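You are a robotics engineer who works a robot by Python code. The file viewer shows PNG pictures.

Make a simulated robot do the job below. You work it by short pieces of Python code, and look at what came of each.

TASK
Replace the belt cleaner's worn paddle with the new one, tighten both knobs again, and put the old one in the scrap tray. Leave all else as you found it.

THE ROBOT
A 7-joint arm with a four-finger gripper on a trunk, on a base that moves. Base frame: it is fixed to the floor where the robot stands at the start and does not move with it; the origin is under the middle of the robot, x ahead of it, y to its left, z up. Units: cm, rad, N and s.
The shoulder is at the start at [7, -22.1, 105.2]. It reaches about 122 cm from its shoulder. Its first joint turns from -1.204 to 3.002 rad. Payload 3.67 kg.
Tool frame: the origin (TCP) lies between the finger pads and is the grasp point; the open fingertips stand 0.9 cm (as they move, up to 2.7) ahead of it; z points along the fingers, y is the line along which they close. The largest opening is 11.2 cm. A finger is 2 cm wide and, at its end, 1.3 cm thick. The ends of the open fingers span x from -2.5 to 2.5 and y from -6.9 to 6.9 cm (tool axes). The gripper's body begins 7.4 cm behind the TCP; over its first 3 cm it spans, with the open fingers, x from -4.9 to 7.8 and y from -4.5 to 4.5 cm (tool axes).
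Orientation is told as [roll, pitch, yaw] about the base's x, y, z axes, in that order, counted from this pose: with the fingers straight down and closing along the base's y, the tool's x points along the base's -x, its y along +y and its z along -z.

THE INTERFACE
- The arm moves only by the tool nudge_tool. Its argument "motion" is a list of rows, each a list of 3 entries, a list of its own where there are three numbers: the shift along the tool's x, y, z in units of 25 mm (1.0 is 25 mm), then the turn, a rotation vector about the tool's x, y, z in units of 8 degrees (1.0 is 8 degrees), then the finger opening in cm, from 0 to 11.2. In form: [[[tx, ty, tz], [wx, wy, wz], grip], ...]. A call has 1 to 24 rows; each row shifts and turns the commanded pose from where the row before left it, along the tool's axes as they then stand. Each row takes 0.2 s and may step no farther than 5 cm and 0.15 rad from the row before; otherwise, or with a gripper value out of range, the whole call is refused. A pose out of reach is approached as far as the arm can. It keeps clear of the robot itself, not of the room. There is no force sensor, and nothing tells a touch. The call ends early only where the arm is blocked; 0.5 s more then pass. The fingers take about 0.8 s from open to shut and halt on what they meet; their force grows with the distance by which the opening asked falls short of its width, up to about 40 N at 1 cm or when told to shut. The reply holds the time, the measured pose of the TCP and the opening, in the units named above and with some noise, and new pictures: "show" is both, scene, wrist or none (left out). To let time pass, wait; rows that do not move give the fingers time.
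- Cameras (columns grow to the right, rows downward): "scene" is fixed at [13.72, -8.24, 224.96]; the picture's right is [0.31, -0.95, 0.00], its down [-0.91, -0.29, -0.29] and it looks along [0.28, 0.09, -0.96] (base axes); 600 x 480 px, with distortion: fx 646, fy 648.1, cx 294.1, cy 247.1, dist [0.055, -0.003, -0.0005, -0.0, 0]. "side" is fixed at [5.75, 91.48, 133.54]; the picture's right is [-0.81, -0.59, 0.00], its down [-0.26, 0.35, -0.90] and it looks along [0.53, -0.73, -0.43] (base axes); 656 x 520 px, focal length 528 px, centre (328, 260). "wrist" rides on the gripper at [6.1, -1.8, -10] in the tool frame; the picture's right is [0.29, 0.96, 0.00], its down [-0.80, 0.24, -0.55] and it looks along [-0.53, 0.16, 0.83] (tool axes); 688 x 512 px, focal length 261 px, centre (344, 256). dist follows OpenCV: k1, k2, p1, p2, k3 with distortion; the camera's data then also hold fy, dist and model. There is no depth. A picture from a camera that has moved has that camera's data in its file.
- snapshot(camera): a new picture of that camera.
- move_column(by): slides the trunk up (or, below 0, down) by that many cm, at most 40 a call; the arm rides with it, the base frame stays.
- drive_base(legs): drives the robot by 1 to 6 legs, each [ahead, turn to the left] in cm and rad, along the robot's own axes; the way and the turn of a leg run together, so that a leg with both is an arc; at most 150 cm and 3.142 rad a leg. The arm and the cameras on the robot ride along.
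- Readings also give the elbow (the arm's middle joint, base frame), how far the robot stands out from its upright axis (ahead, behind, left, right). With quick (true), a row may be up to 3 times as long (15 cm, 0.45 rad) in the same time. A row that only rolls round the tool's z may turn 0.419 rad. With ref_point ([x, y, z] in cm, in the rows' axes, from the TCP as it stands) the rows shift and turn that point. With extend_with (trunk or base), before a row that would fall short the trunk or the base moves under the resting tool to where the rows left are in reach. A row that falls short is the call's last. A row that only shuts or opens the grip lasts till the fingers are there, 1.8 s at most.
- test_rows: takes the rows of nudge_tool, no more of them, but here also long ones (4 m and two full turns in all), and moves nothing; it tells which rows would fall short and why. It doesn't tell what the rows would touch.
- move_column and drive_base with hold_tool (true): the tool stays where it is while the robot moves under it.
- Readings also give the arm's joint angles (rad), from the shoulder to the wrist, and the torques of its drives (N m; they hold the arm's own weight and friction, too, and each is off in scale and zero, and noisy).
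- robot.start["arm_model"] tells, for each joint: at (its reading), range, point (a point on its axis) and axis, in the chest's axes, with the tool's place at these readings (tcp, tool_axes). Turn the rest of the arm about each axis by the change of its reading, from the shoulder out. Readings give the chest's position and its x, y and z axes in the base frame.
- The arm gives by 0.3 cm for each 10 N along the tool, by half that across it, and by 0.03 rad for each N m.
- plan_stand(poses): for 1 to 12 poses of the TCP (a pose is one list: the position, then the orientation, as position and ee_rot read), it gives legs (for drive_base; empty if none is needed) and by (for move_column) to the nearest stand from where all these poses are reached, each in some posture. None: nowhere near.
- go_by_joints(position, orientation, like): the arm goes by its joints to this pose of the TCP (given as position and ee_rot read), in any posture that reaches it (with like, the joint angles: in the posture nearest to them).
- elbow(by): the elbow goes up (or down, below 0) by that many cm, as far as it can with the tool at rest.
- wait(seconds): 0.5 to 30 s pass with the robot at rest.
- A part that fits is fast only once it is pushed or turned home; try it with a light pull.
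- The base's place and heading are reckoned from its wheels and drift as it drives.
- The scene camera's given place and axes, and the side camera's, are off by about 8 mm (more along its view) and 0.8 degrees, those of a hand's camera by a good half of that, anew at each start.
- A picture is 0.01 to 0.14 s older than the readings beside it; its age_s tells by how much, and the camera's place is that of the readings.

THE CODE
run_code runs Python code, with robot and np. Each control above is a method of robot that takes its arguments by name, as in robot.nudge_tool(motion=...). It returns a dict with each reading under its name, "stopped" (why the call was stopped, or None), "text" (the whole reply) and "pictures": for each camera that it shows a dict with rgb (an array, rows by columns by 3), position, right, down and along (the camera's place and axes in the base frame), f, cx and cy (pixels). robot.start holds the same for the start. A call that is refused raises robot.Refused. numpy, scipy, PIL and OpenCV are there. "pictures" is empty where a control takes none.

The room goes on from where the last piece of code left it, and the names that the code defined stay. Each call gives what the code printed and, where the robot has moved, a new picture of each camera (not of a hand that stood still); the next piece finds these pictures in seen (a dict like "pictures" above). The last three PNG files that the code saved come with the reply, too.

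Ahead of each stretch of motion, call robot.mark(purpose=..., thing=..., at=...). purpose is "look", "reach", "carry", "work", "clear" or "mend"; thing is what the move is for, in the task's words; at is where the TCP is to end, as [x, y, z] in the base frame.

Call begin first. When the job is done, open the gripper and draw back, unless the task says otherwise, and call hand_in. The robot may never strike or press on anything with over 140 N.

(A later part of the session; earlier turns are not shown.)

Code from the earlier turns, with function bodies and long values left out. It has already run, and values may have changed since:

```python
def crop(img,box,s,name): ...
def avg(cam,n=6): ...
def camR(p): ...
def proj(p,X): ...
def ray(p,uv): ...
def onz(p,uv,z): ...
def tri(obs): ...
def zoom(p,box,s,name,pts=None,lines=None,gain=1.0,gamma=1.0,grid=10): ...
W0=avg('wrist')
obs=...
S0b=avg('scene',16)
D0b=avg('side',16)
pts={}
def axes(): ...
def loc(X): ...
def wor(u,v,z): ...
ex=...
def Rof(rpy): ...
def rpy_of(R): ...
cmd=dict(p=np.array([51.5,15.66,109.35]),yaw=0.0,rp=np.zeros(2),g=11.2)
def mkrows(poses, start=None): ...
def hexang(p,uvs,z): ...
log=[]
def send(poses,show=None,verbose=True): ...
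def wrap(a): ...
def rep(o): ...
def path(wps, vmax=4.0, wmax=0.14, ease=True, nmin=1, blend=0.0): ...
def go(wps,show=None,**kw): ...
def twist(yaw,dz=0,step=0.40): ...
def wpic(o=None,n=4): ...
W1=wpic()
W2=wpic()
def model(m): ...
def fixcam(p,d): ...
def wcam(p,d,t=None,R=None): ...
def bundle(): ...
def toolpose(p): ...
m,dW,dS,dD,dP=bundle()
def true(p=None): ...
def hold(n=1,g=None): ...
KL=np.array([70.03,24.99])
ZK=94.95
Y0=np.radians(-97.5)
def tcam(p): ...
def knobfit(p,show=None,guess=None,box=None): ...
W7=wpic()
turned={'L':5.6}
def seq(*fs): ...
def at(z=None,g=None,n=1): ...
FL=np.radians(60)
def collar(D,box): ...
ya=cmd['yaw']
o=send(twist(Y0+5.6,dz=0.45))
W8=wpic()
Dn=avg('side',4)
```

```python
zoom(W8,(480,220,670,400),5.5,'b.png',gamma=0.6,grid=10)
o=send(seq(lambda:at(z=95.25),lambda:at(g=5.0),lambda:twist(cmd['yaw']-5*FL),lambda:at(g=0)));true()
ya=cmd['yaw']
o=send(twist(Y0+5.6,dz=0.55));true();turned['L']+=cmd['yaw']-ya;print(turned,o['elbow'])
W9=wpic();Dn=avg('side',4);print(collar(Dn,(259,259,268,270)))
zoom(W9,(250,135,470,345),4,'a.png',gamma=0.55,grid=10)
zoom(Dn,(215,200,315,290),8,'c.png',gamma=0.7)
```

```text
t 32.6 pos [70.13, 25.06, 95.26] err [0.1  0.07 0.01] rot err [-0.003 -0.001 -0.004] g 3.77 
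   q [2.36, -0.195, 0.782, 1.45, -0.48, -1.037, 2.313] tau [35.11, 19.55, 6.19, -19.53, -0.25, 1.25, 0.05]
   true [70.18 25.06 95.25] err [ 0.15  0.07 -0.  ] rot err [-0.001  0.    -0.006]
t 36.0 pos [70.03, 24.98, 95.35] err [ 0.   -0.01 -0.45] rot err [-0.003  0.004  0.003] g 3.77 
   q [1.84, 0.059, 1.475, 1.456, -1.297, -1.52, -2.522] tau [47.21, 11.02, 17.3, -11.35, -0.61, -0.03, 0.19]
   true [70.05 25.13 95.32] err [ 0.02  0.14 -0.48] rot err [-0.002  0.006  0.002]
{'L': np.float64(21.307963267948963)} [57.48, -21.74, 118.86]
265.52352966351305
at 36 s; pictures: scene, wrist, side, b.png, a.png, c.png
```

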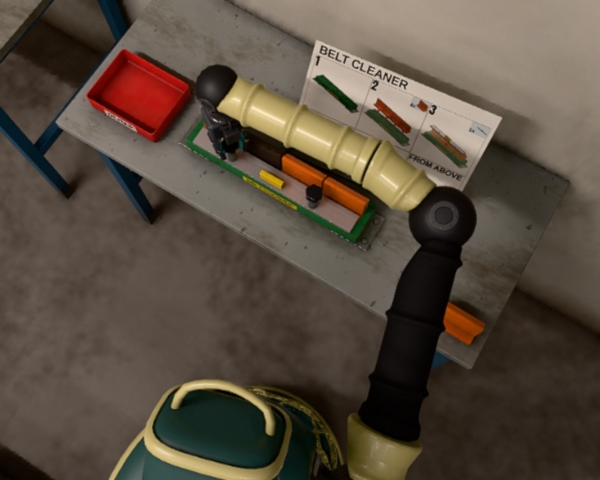

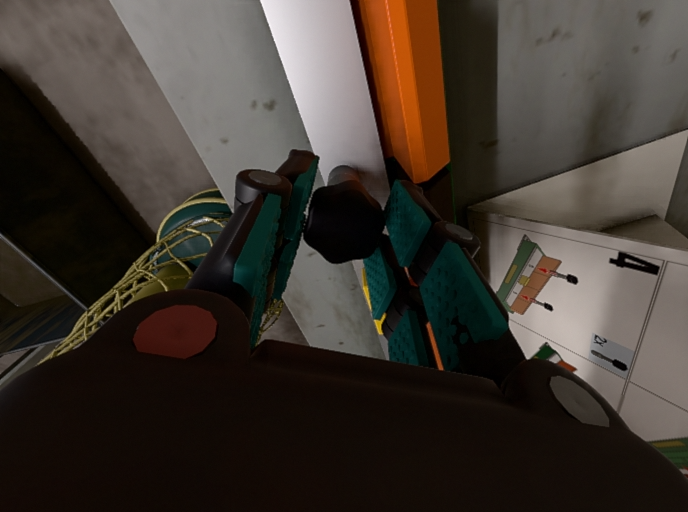

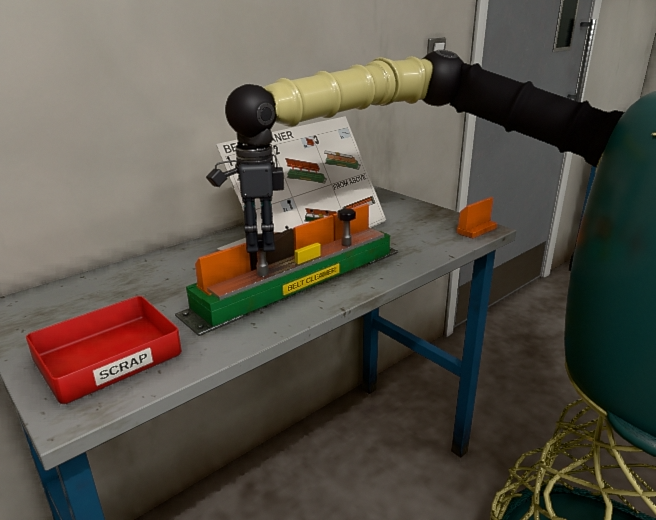

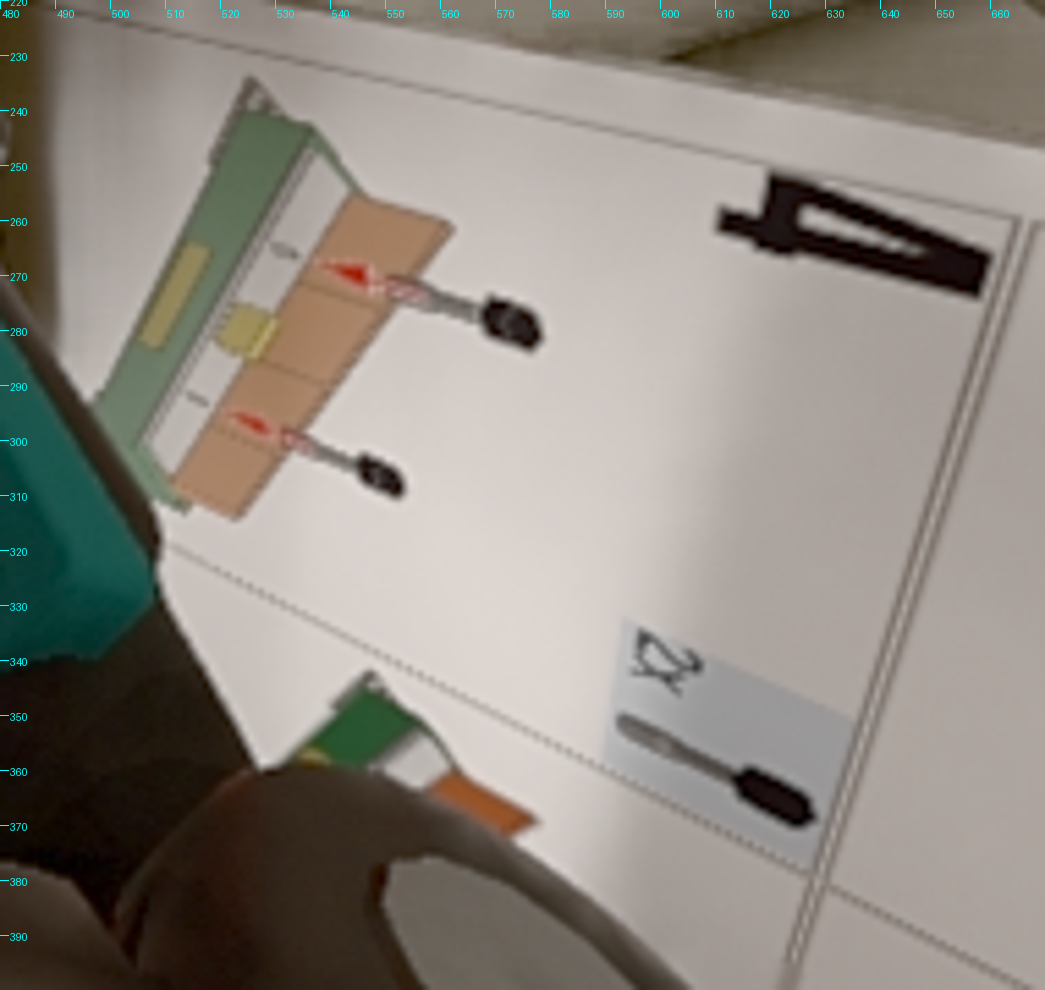

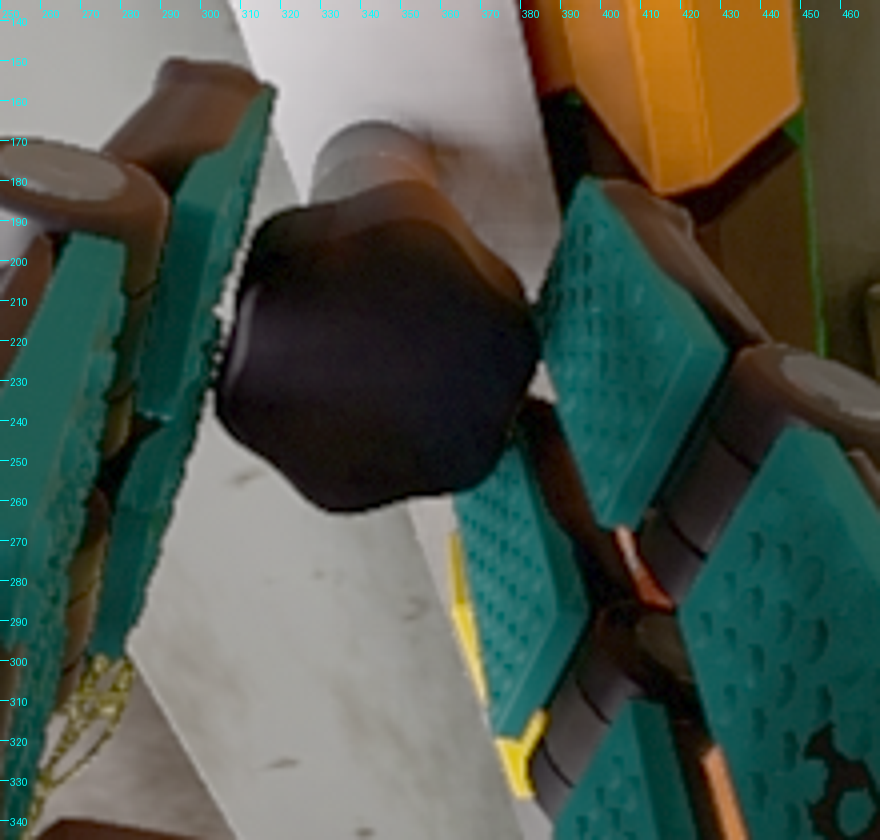

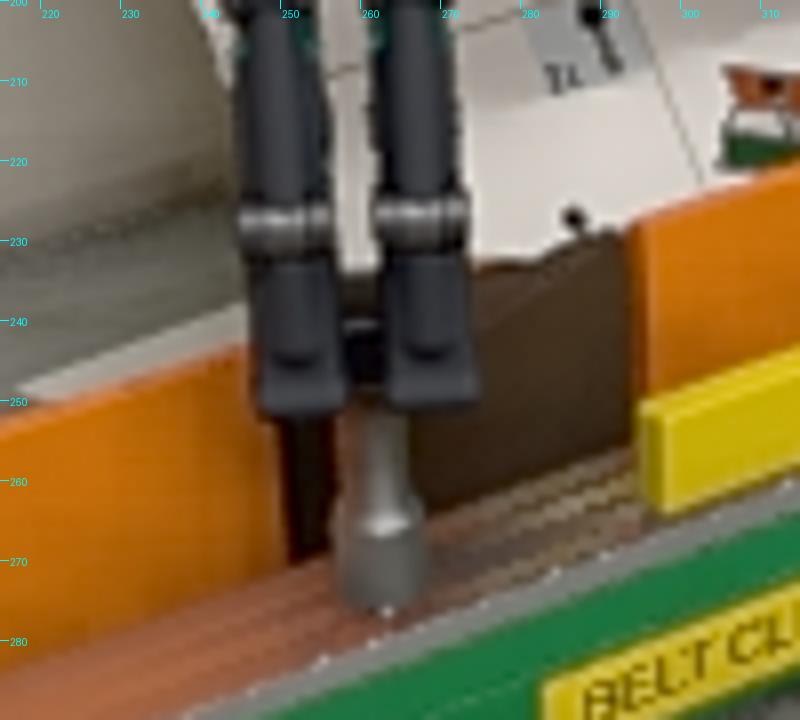

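```python
PITCH=0.125
def zerr(o):
    t,e=true(); return (o['position'][2]+t[2])/2-cmd['p'][2]
def unscrew(key,yend,box,nmax=3):
    for i in range(nmax):
        zg=ZK-0.08+turned[key]/2/np.pi*PITCH
        o=send(seq(lambda:at(z=zg),lambda:at(g=5.0),lambda:twist(cmd['yaw']-5*FL),lambda:at(g=0)),verbose=False);g0=o['grip_width']
        ya=cmd['yaw']
        o=send(twist(yend,dz=0.55));ze=zerr(o);turned[key]+=cmd['yaw']-ya
        print('turns',turned[key]/2/np.pi,'grip',g0,'zerr',ze,'collar',collar(avg('side',4),box))
        if o['stopped'] or ze>-0.22 or not 3.6<o['grip_width']<4.0: break
unscrew('L',Y0+5.6,(259,258,268,270),2)
W9=wpic();Dn=avg('side',4)
zoom(W9,(250,135,470,345),4,'a.png',gamma=0.55,grid=10)
zoom(Dn,(215,200,315,290),8,'c.png',gamma=0.7)
```

```text
t 45.0 pos [70.05, 25.04, 95.98] err [0.02 0.05 0.14] rot err [-0.002  0.001 -0.003] g 3.86 
   q [1.843, 0.058, 1.485, 1.45, -1.29, -1.534, -2.519] tau [41.69, 6.2, 13.39, -5.87, 0.02, 0.16, -0.07]
   true [69.99 25.01 96.05] err [-0.04  0.02  0.21] rot err [-0.005  0.001 -0.004]
turns 4.224601014647947 grip 3.86 zerr 0.17268393009479155 collar 261.9945244395711
at 45 s; pictures: scene, wrist, side, a.png, c.png
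```

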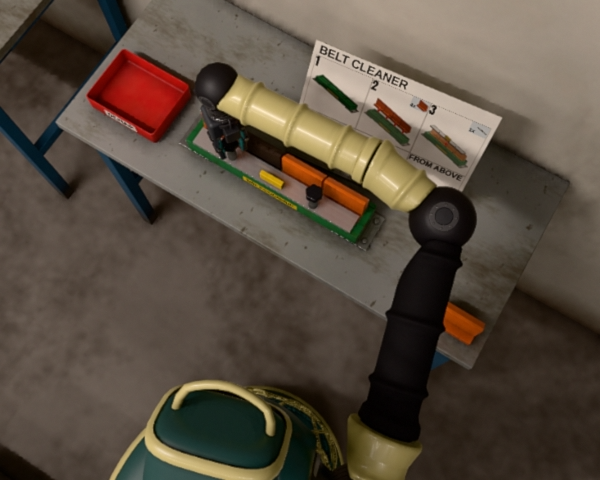

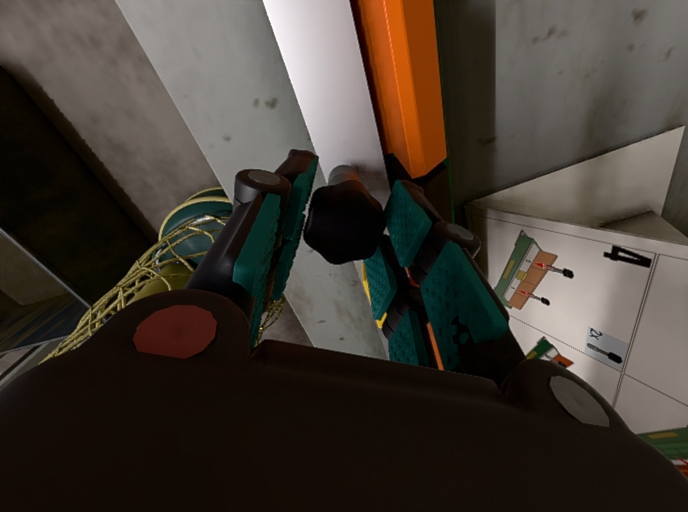

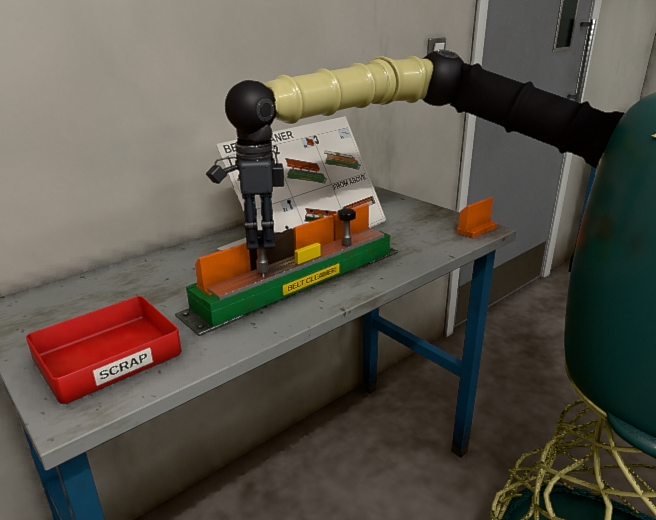

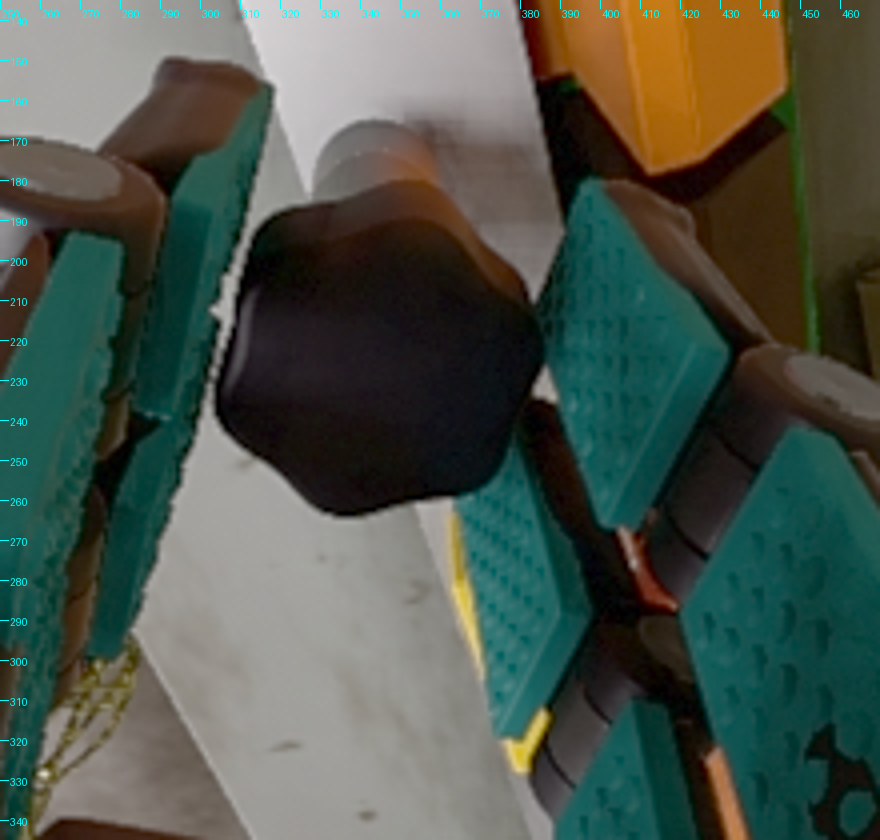

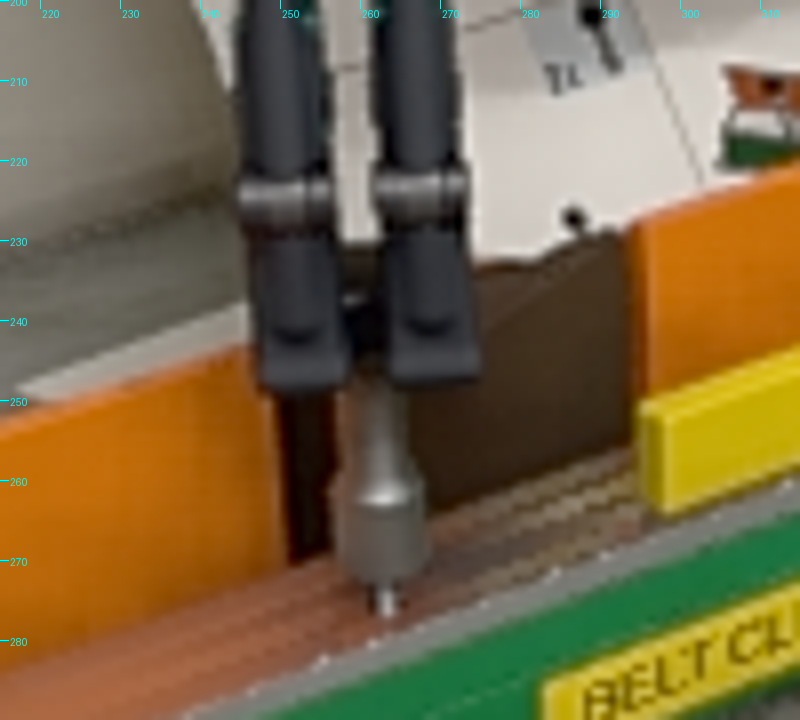

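```python
Dc=fixcam(D0b,dD);Sc=fixcam(S0b,dS);c0,c1,c2=[wcam(W,dW) for W in (W0,W1,W2)]
for a,b,c in [((406,66.5),(255.3,327.5),(412,247.5)),((407,82.5),(253,323.7),(405.5,251.7)),((386.3,122.5),(261.5,312.3),(381,253.3))]:
    X,e=tri([(c1,a),(Dc,b),(c0,c)]);print(X,loc(X),e)
for n,(a,b) in ex.items():
    X,e=tri([(Dc,a),(Sc,b)]); pts[n]=X; print(n,X.round(1),loc(X).round(1),e)
for n in ('nTL','nTR','nFL','nFR','tFR'):
    X,e=tri([(Dc,obs['D0'][n]),(Sc,obs['S0'][n])]);print(n,X.round(2),loc(X).round(2),e)
PL=wor(26.5,-8,0)[:2];PR=wor(-27,-8,0)[:2]
ps=path([dict(p=[*KL,98.5]),dict(p=[*PL,92],yaw=1.5),dict(p=[*PL,88.5])],wmax=0.35)
print(PL,len(ps),robot.test_rows(motion=mkrows(ps))['text'])
```

```text
[65.727 32.475 80.059] [17.25  -5.896 80.059] [0.02, 0.02, 0.04]
[66.918 31.758 80.038] [16.821 -4.572 80.038] [0.02, 0.03, 0.01]
[68.444 27.761 79.982] [13.274 -2.18  79.982] [0.07, 0.03, 0.06]
trayFL [74.9 64.4 84.6] [50.4 -4.1 84.6] [0.28, 0.28]
trayFR [70.7 45.5 84.8] [31.1 -4.  84.8] [0.08, 0.08]
trayBL [89.9 61.  84.7] [50.5 11.2 84.7] [0.02, 0.02]
trayBR [85.5 42.2 84.9] [31.2 11.2 84.9] [0.11, 0.11]
cardTL [ 93.2  12.5 106.3] [  4.1  25.4 106.3] [0.04, 0.04]
cardTR [ 87.5 -28.9 106.4] [-37.6  29.2 106.4] [0.06, 0.06]
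cardBR [ 72.7 -27.   80.8] [-39.1  14.4  80.8] [0.02, 0.02]
tFL [67.8 71.3 79.7] [ 55.6 -12.7  79.7] [0.32, 0.32]
nTL [ 51.37 -29.82  87.94] [-46.68  -5.75  87.94] [0.06, 0.06]
nTR [ 48.6  -39.61  88.21] [-56.84  -6.23  88.21] [0.1, 0.1]
nFL [ 48.79 -28.78  81.73] [-46.25  -8.51  81.73] [0.09, 0.09]
nFR [ 46.19 -38.92  81.59] [-56.72  -8.74  81.59] [0.12, 0.12]
tFR [ 41.58 -40.66  80.06] [-59.45 -12.83  80.06] [0.1, 0.1]
[65.774 41.962] 10 every row is in reach
at 45 s; pictures: scene, wrist, side
```

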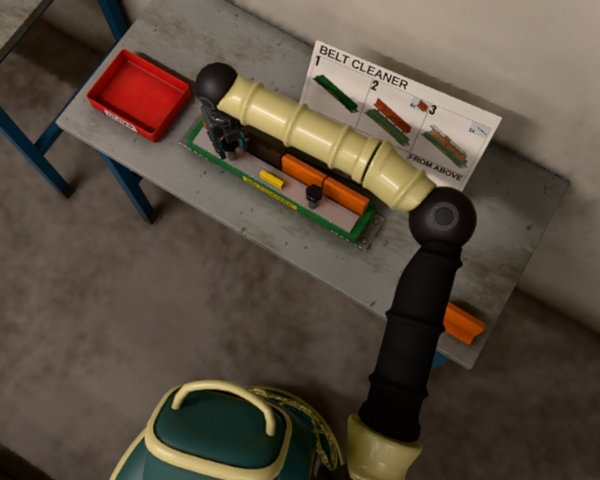

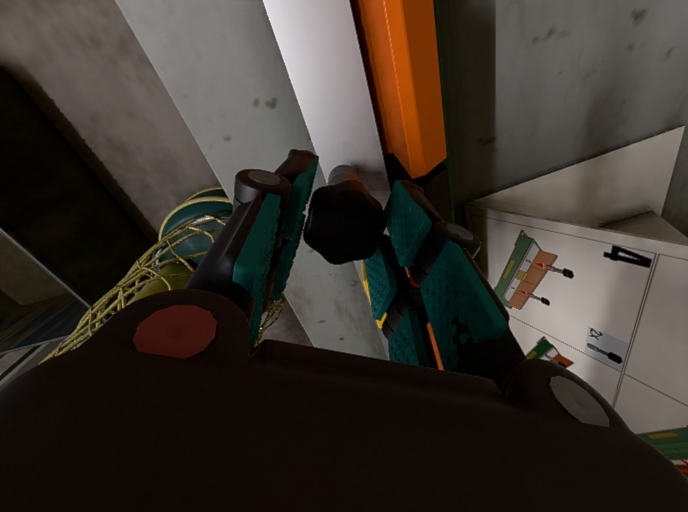

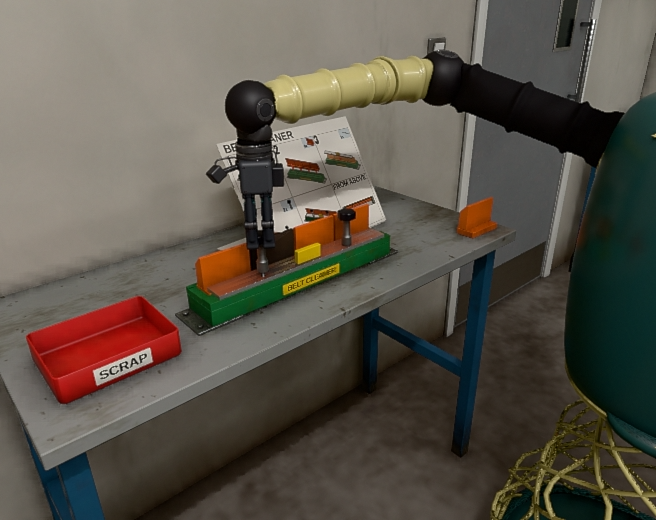

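```python
ZT=80.03
robot.mark(purpose='carry',thing='left knob',at=[*PL,88.4])
YP=2.2
def trygo(wps,**kw):
    try: return go(wps,wmax=0.33,**kw)
    except robot.Refused as e:
        print('refused:',e); return go(wps,wmax=0.135,**kw)
o=trygo([dict(p=[*KL,98.4],v=1.3),dict(p=wor(21,-6.5,97.3),yaw=2.9),dict(p=[*PL,92],yaw=YP),dict(p=[*PL,89.2],v=1.8)],vmax=3.5,blend=0.4);true()
W10=wpic();Dn=avg('side',4)
zoom(W10,(250,135,470,345),4,'a.png',gamma=0.55,grid=10)
zoom(Dn,(170,235,300,375),7,'c.png',gamma=0.7)
```

```text
refused: row 4 steps farther than a row can; nothing moved
t 49.1 pos [65.65, 41.93, 89.35] err [-0.12 -0.03  0.15] rot err [-0.001  0.003  0.002] g 3.86 
   q [1.888, -0.29, 1.3, 1.182, -1.147, -1.368, -0.813] tau [39.58, 12.98, 11.7, -9.96, 0.0, 0.16, -0.07]
   true [65.81 42.19 89.26] err [0.04 0.22 0.06] rot err [-0.003  0.005  0.001]
at 49 s; pictures: scene, wrist, side, a.png, c.png
```

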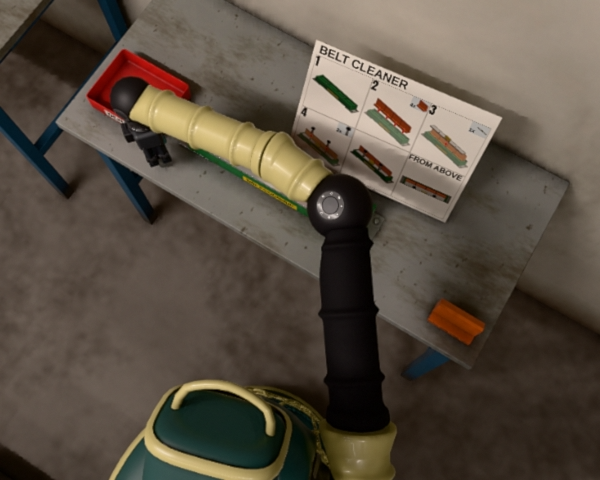

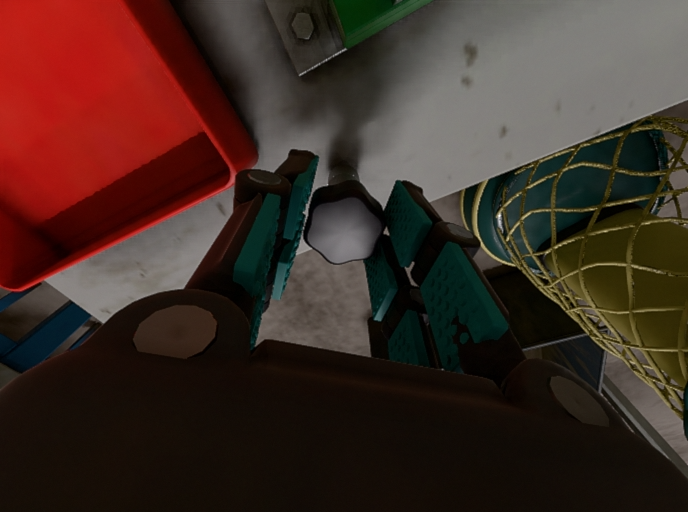

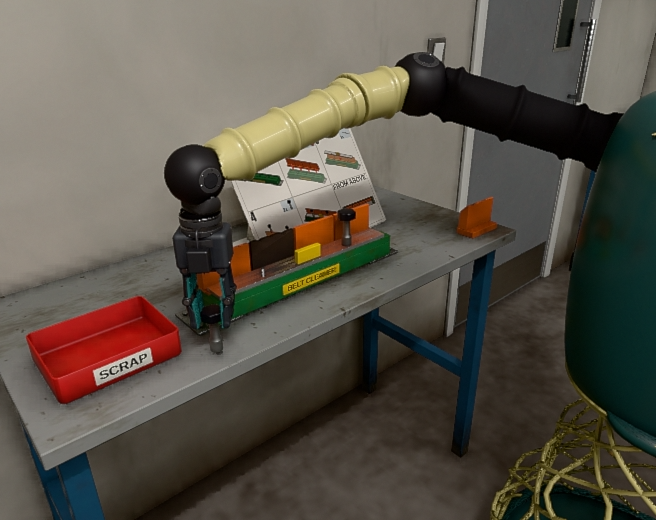

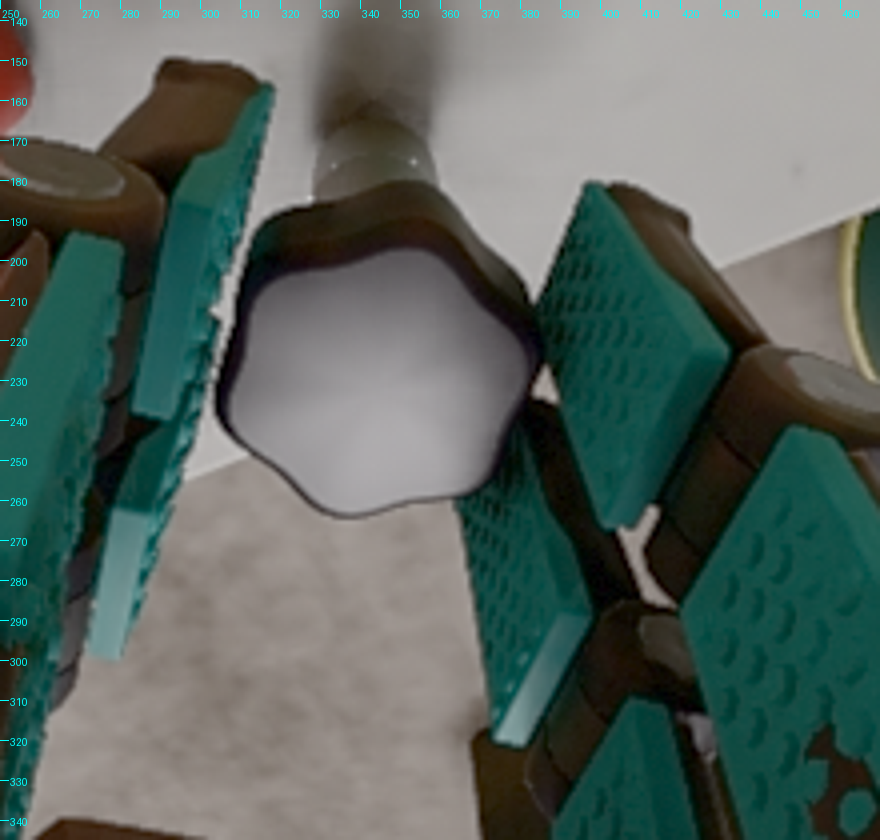

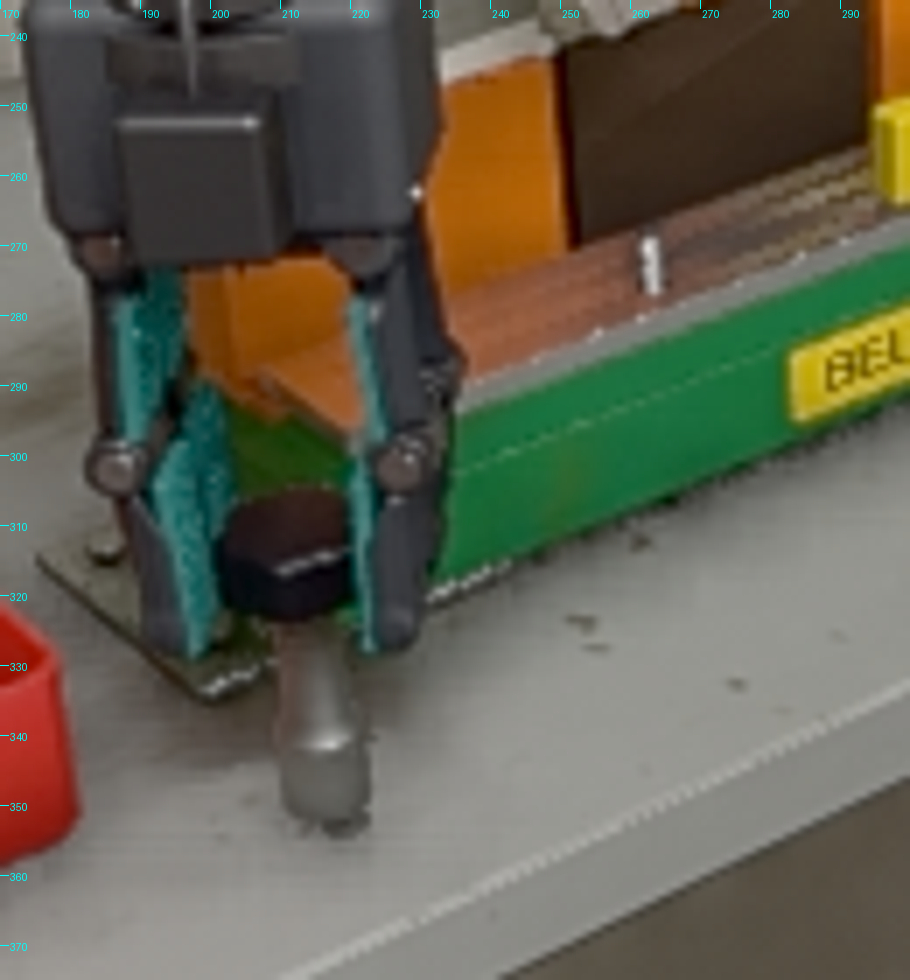

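```python
o=go([dict(p=[*PL,88.25])],vmax=0.5);print(zerr(o))
W11=wpic();Dn=avg('side',4)
zoom(W11,(250,135,470,345),4,'a.png',gamma=0.55,grid=10)
zoom(Dn,(170,280,260,375),9,'c.png',gamma=0.7)
```

```text
t 49.9 pos [65.67, 41.97, 88.46] err [-0.1   0.01  0.21] rot err [-0.001  0.001  0.002] g 3.86 
   q [1.881, -0.291, 1.292, 1.183, -1.148, -1.358, -0.813] tau [37.49, 11.66, 9.58, -8.3, -0.12, 0.4, 0.06]
   true [65.77 42.25 88.41] err [-0.    0.29  0.16] rot err [-0.002  0.003  0.002]
0.18512709133293015
at 50 s; pictures: scene, wrist, side, a.png, c.png
```

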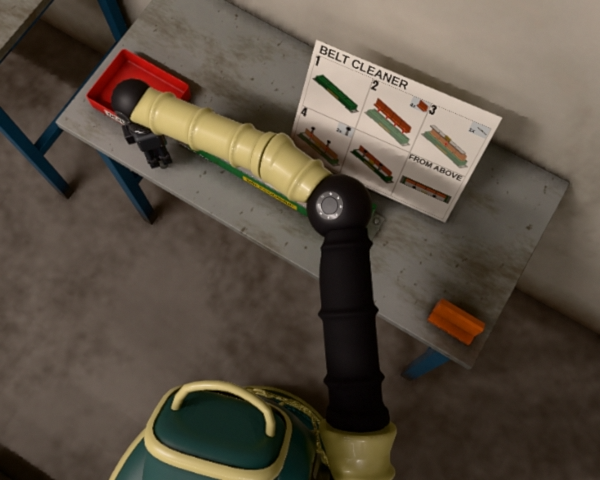

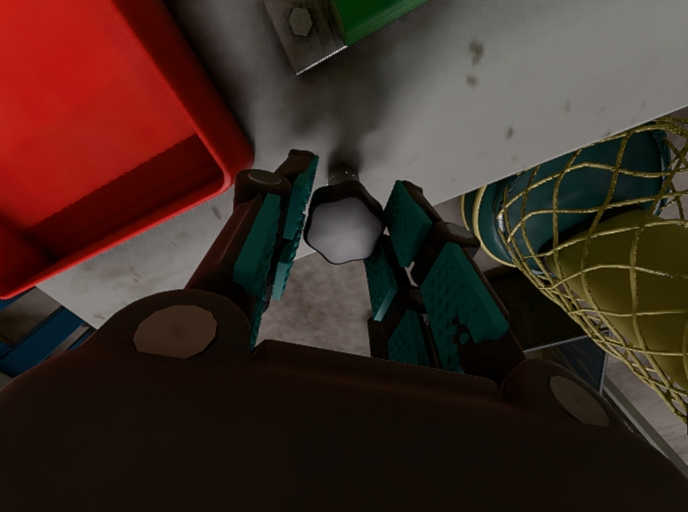

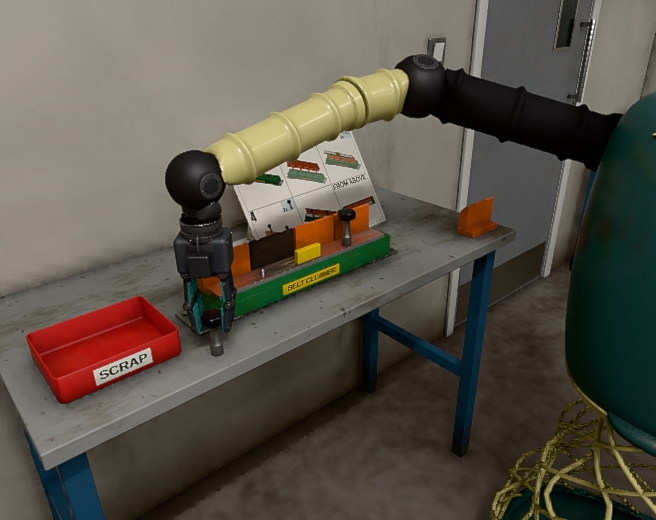

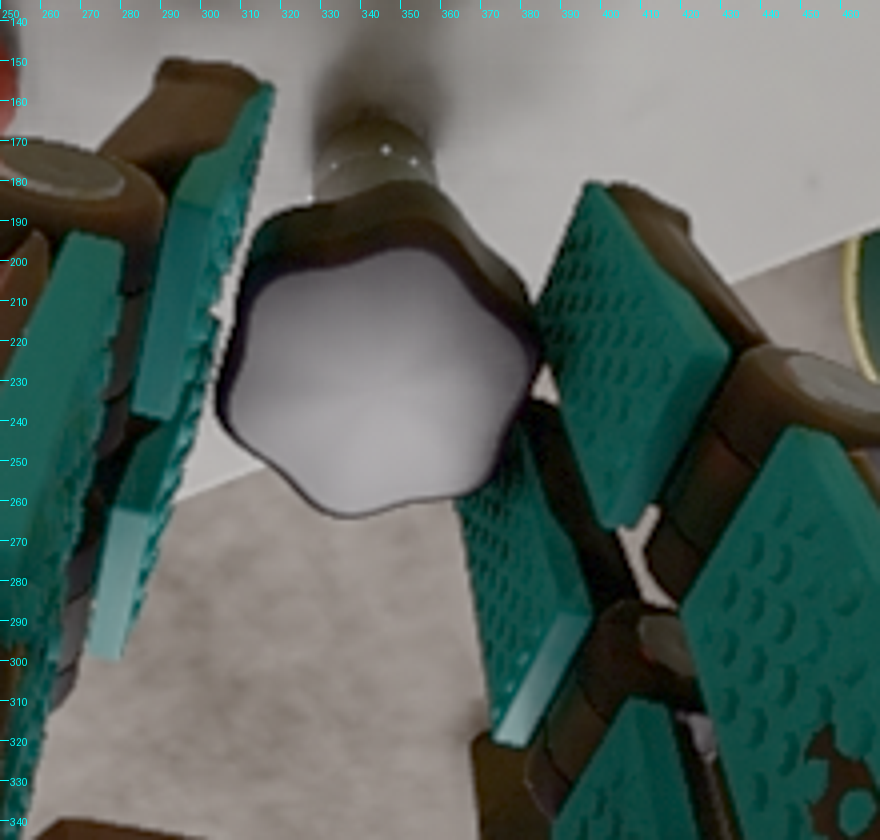

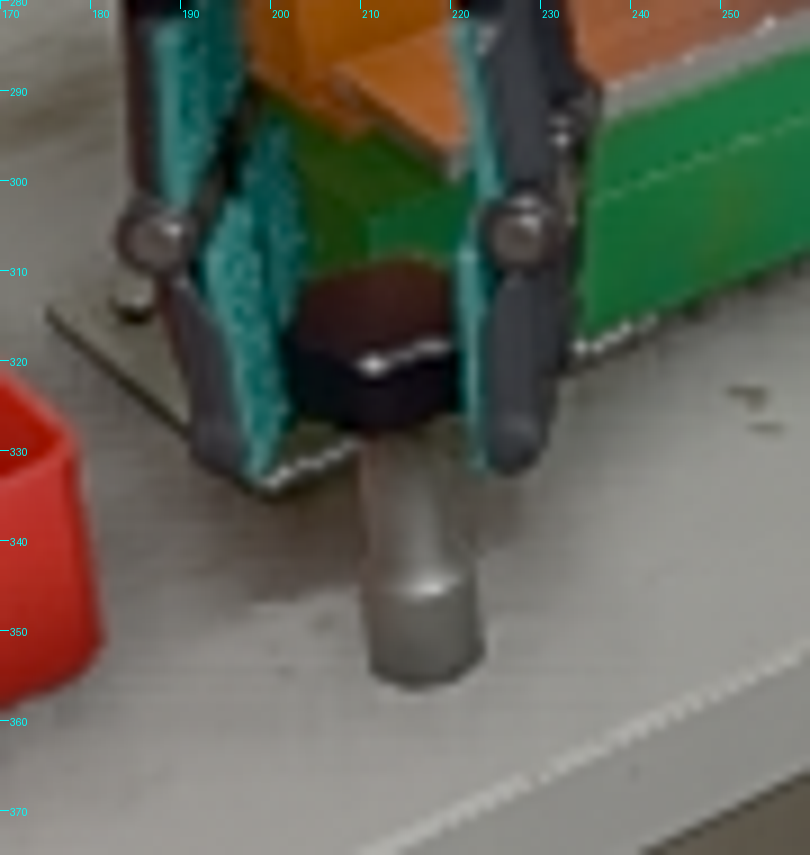

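```python
ZPL=88.3
robot.mark(purpose='clear',thing='left knob',at=[*PL,92.5])
o=send(seq(lambda:at(g=3.9),lambda:at(g=4.4),lambda:at(g=5.2),lambda:path([dict(p=[*PL,92.5],g=5.6)],vmax=1.8)))
WPL=wpic();Dn=avg('side',4)
zoom(Dn,(170,280,260,375),9,'c.png',gamma=0.7)
zoom(WPL,(250,100,470,310),4,'a.png',gamma=0.55,grid=10)
```

```text
t 52.8 pos [65.72, 42.01, 92.68] err [-0.05  0.05  0.18] rot err [-0.001  0.004  0.003] g 5.5 
   q [1.913, -0.286, 1.339, 1.169, -1.138, -1.412, -0.82] tau [37.4, 12.89, 11.2, -9.34, -0.02, 0.25, -0.05]
at 53 s; pictures: scene, wrist, side, c.png, a.png
```

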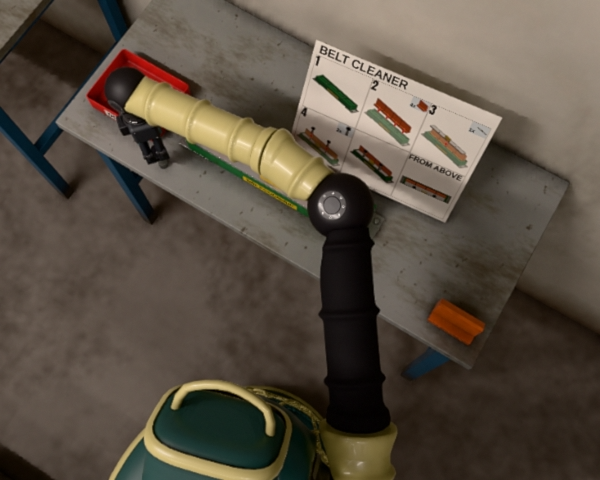

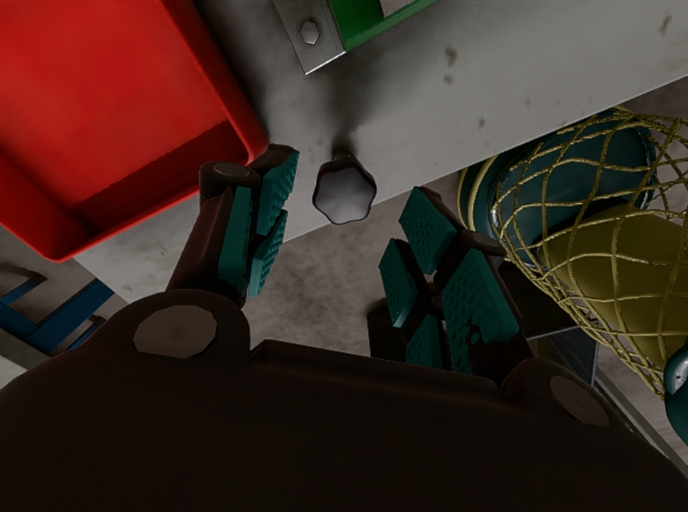

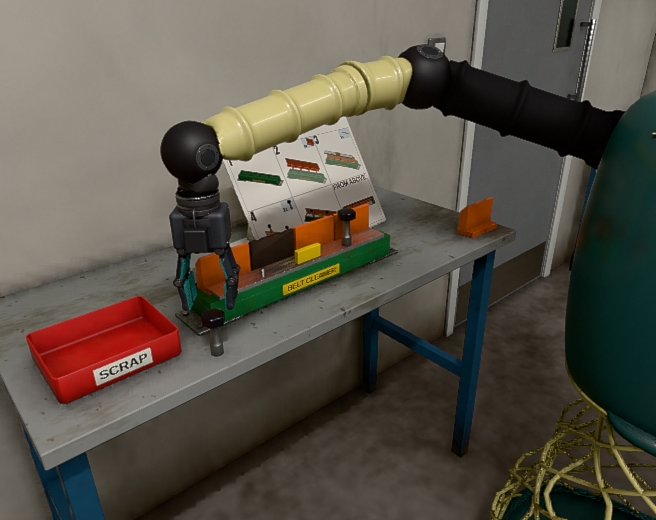

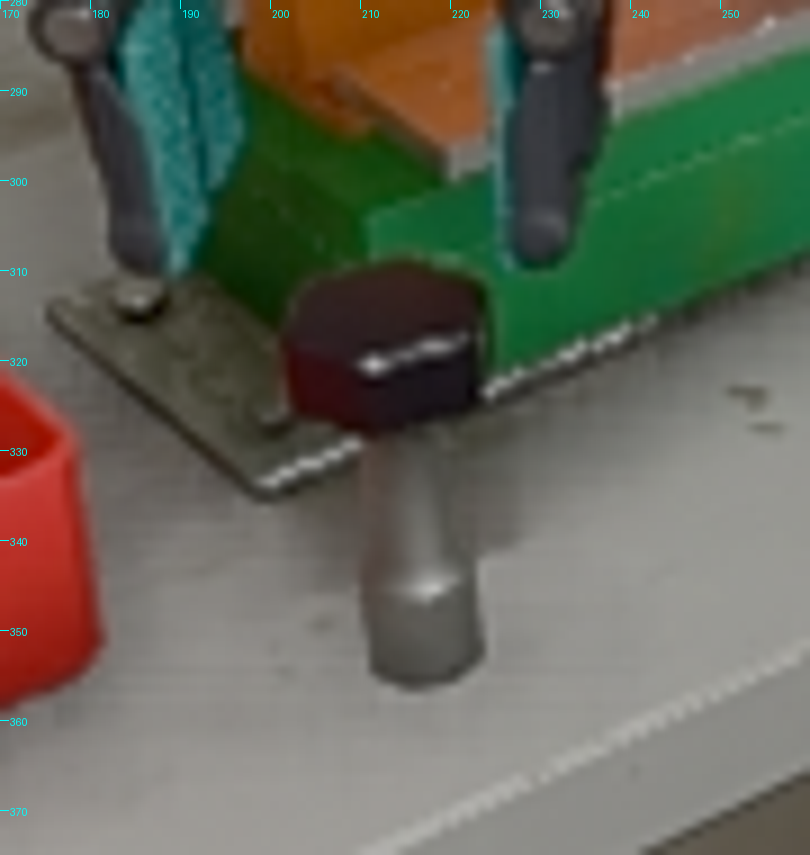

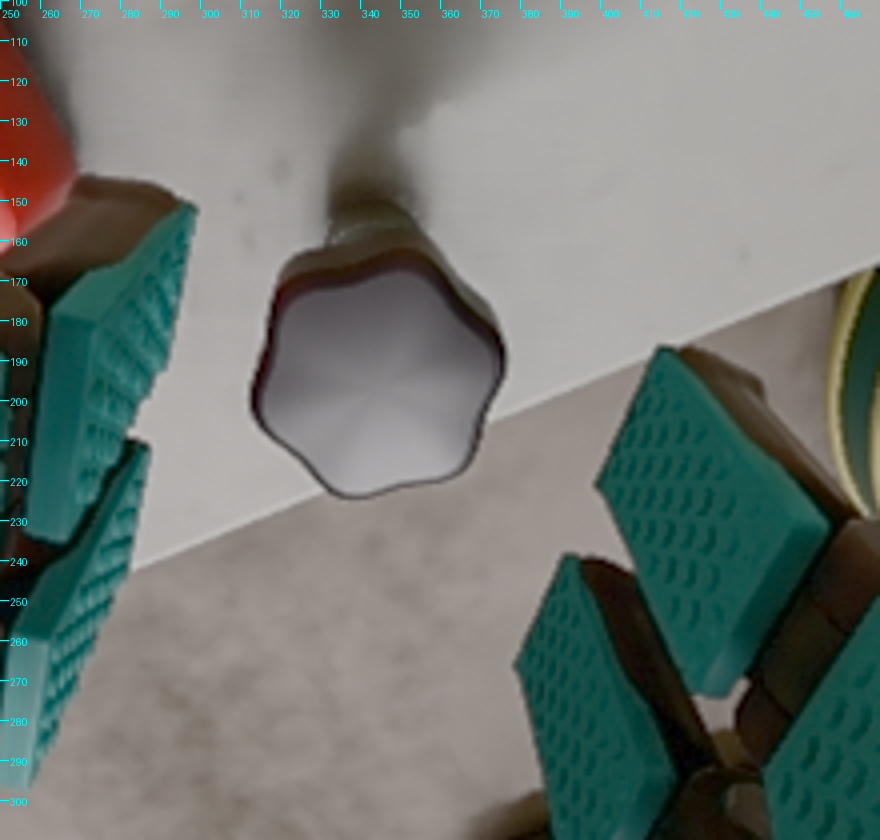

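```python
KR=np.array([65.04,3.6])
robot.mark(purpose='reach',thing='right knob',at=[*KR,ZK])
o=go([dict(p=wor(20,-7,97.5),yaw=1.45),dict(p=wor(-4,-2,100),yaw=-0.9),dict(p=[*KR,99],yaw=Y0,g=5.2)],wmax=0.145,blend=1.5);true();print(o['elbow'])
WR2=wpic()
zoom(WR2,(250,135,470,345),5,'b.png',gamma=0.55,grid=10)
```

```text
t 59.4 pos [65.06, 3.47, 98.94] err [ 0.02 -0.13 -0.06] rot err [ 0.005  0.    -0.003] g 5.2 
   q [2.609, 0.063, 0.597, 1.869, -0.443, -0.894, 2.501] tau [27.75, 10.19, 4.81, -16.83, -0.09, 0.37, 0.05]
   true [65.01  3.73 98.65] err [-0.03  0.13 -0.35] rot err [ 0.003 -0.    -0.003]
[36.09, -23.48, 148.28]
at 59 s; pictures: scene, wrist, side, b.png
```

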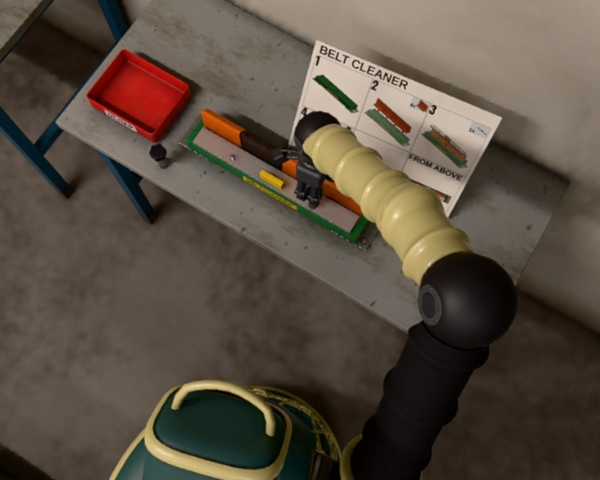

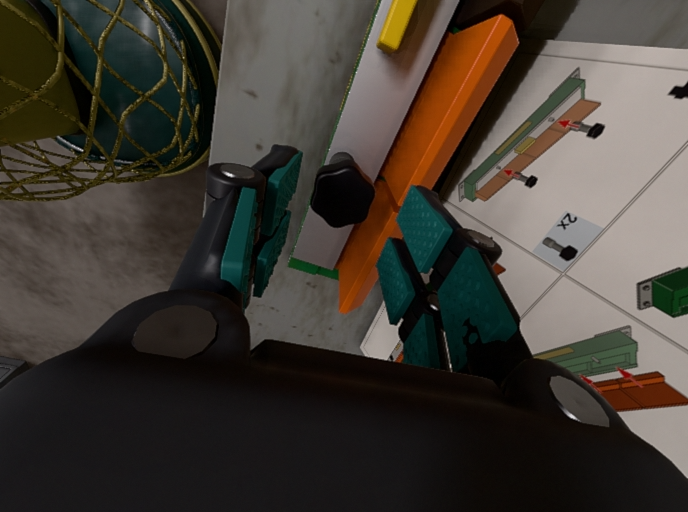

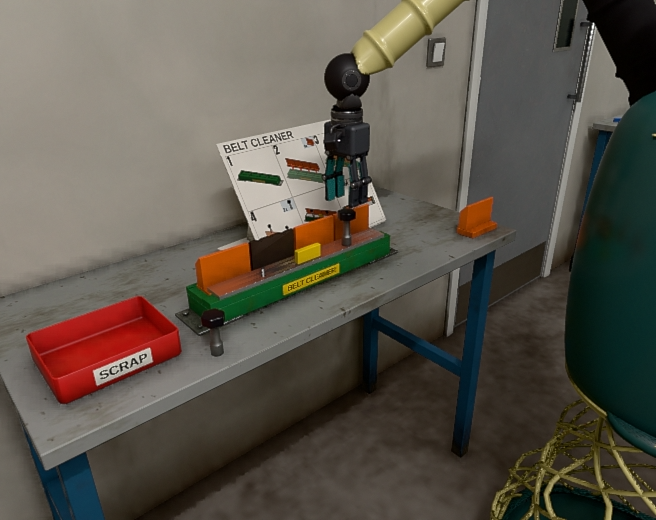

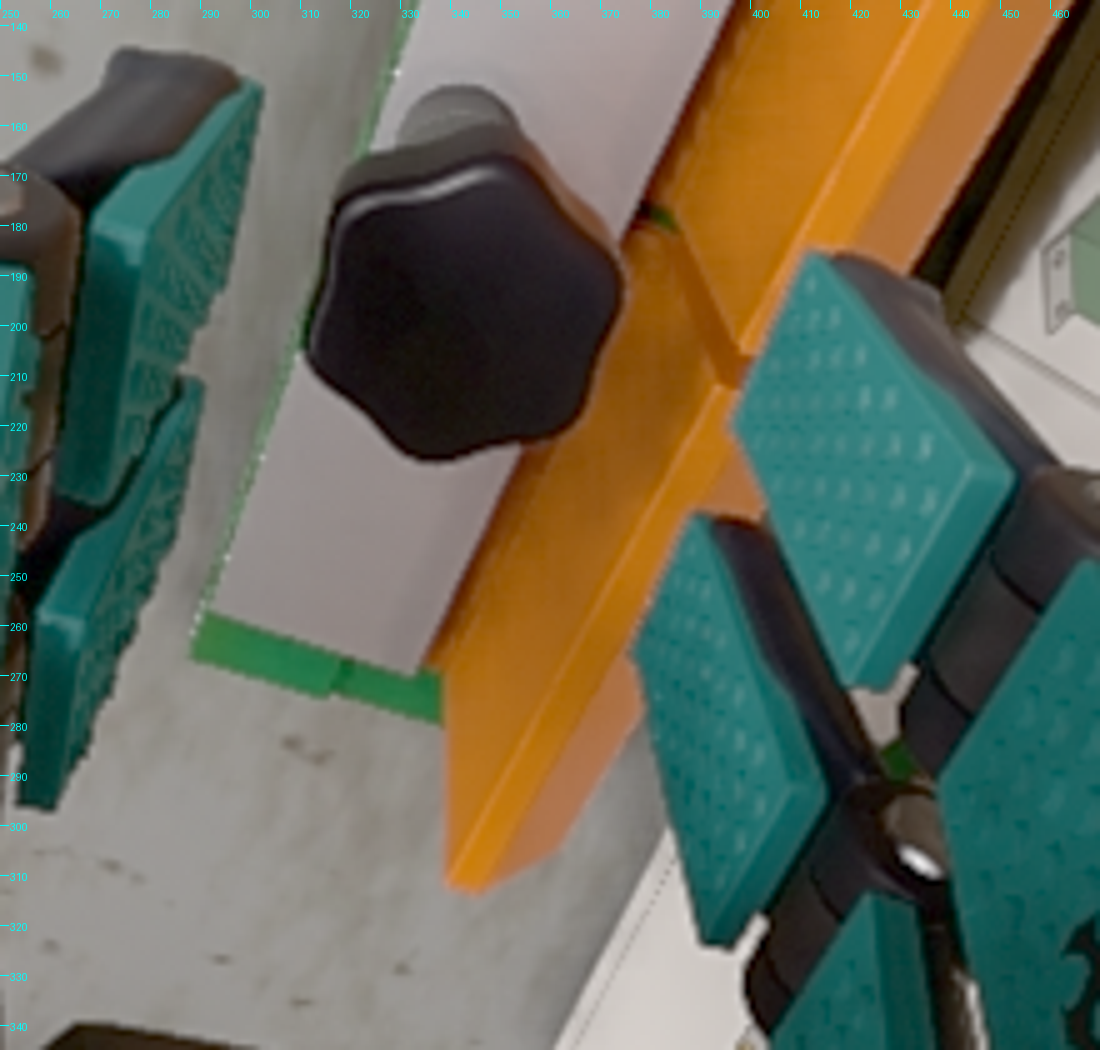

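```python
KR=np.array([65.04,3.57])
o=send(seq(lambda:path([dict(p=[*KR,ZK],g=4.8)],vmax=1.8),lambda:at(g=0)));true()
WR4=wpic()
zoom(WR4,(250,135,470,345),4,'a.png',gamma=0.55,grid=10)
assert 3.6<o['grip_width']<3.95
robot.mark(purpose='work',thing='right knob',at=[*KR,ZK+0.5])
o=send(seq(lambda:twist(Y0+0.4,step=0.2),lambda:twist(Y0+5.6,dz=0.2)));true();print(o['elbow']);turned['R']=5.6
WR5=wpic()
zoom(WR5,(250,135,470,345),4,'b.png',gamma=0.55,grid=10)
BR=(343,231,351,241)
print(collar(D0b,BR),collar(avg('side',4),BR))
```

```text
t 61.2 pos [64.95, 3.46, 94.93] err [-0.09 -0.11 -0.02] rot err [ 0.003  0.    -0.005] g 3.78 
   q [2.567, 0.044, 0.578, 1.894, -0.463, -0.822, 2.515] tau [29.92, 8.74, 5.6, -13.53, 0.38, -0.03, 0.05]
   true [64.92  3.55 94.97] err [-0.12 -0.02  0.02] rot err [ 0.     0.001 -0.004]
t 65.2 pos [64.95, 3.46, 95.03] err [-0.09 -0.11 -0.12] rot err [-0.004 -0.001 -0.001] g 3.78 
   q [1.93, 0.473, 1.391, 1.89, -1.267, -1.463, -2.527] tau [40.04, 0.02, 15.25, -9.1, -0.49, 0.31, 0.05]
   true [65.02  3.75 94.97] err [-0.02  0.18 -0.18] rot err [-0.003  0.001  0.002]
[51.84, -42.57, 121.31]
236.8733147163532 236.25724071050186
at 65 s; pictures: scene, wrist, side, a.png, b.png
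```

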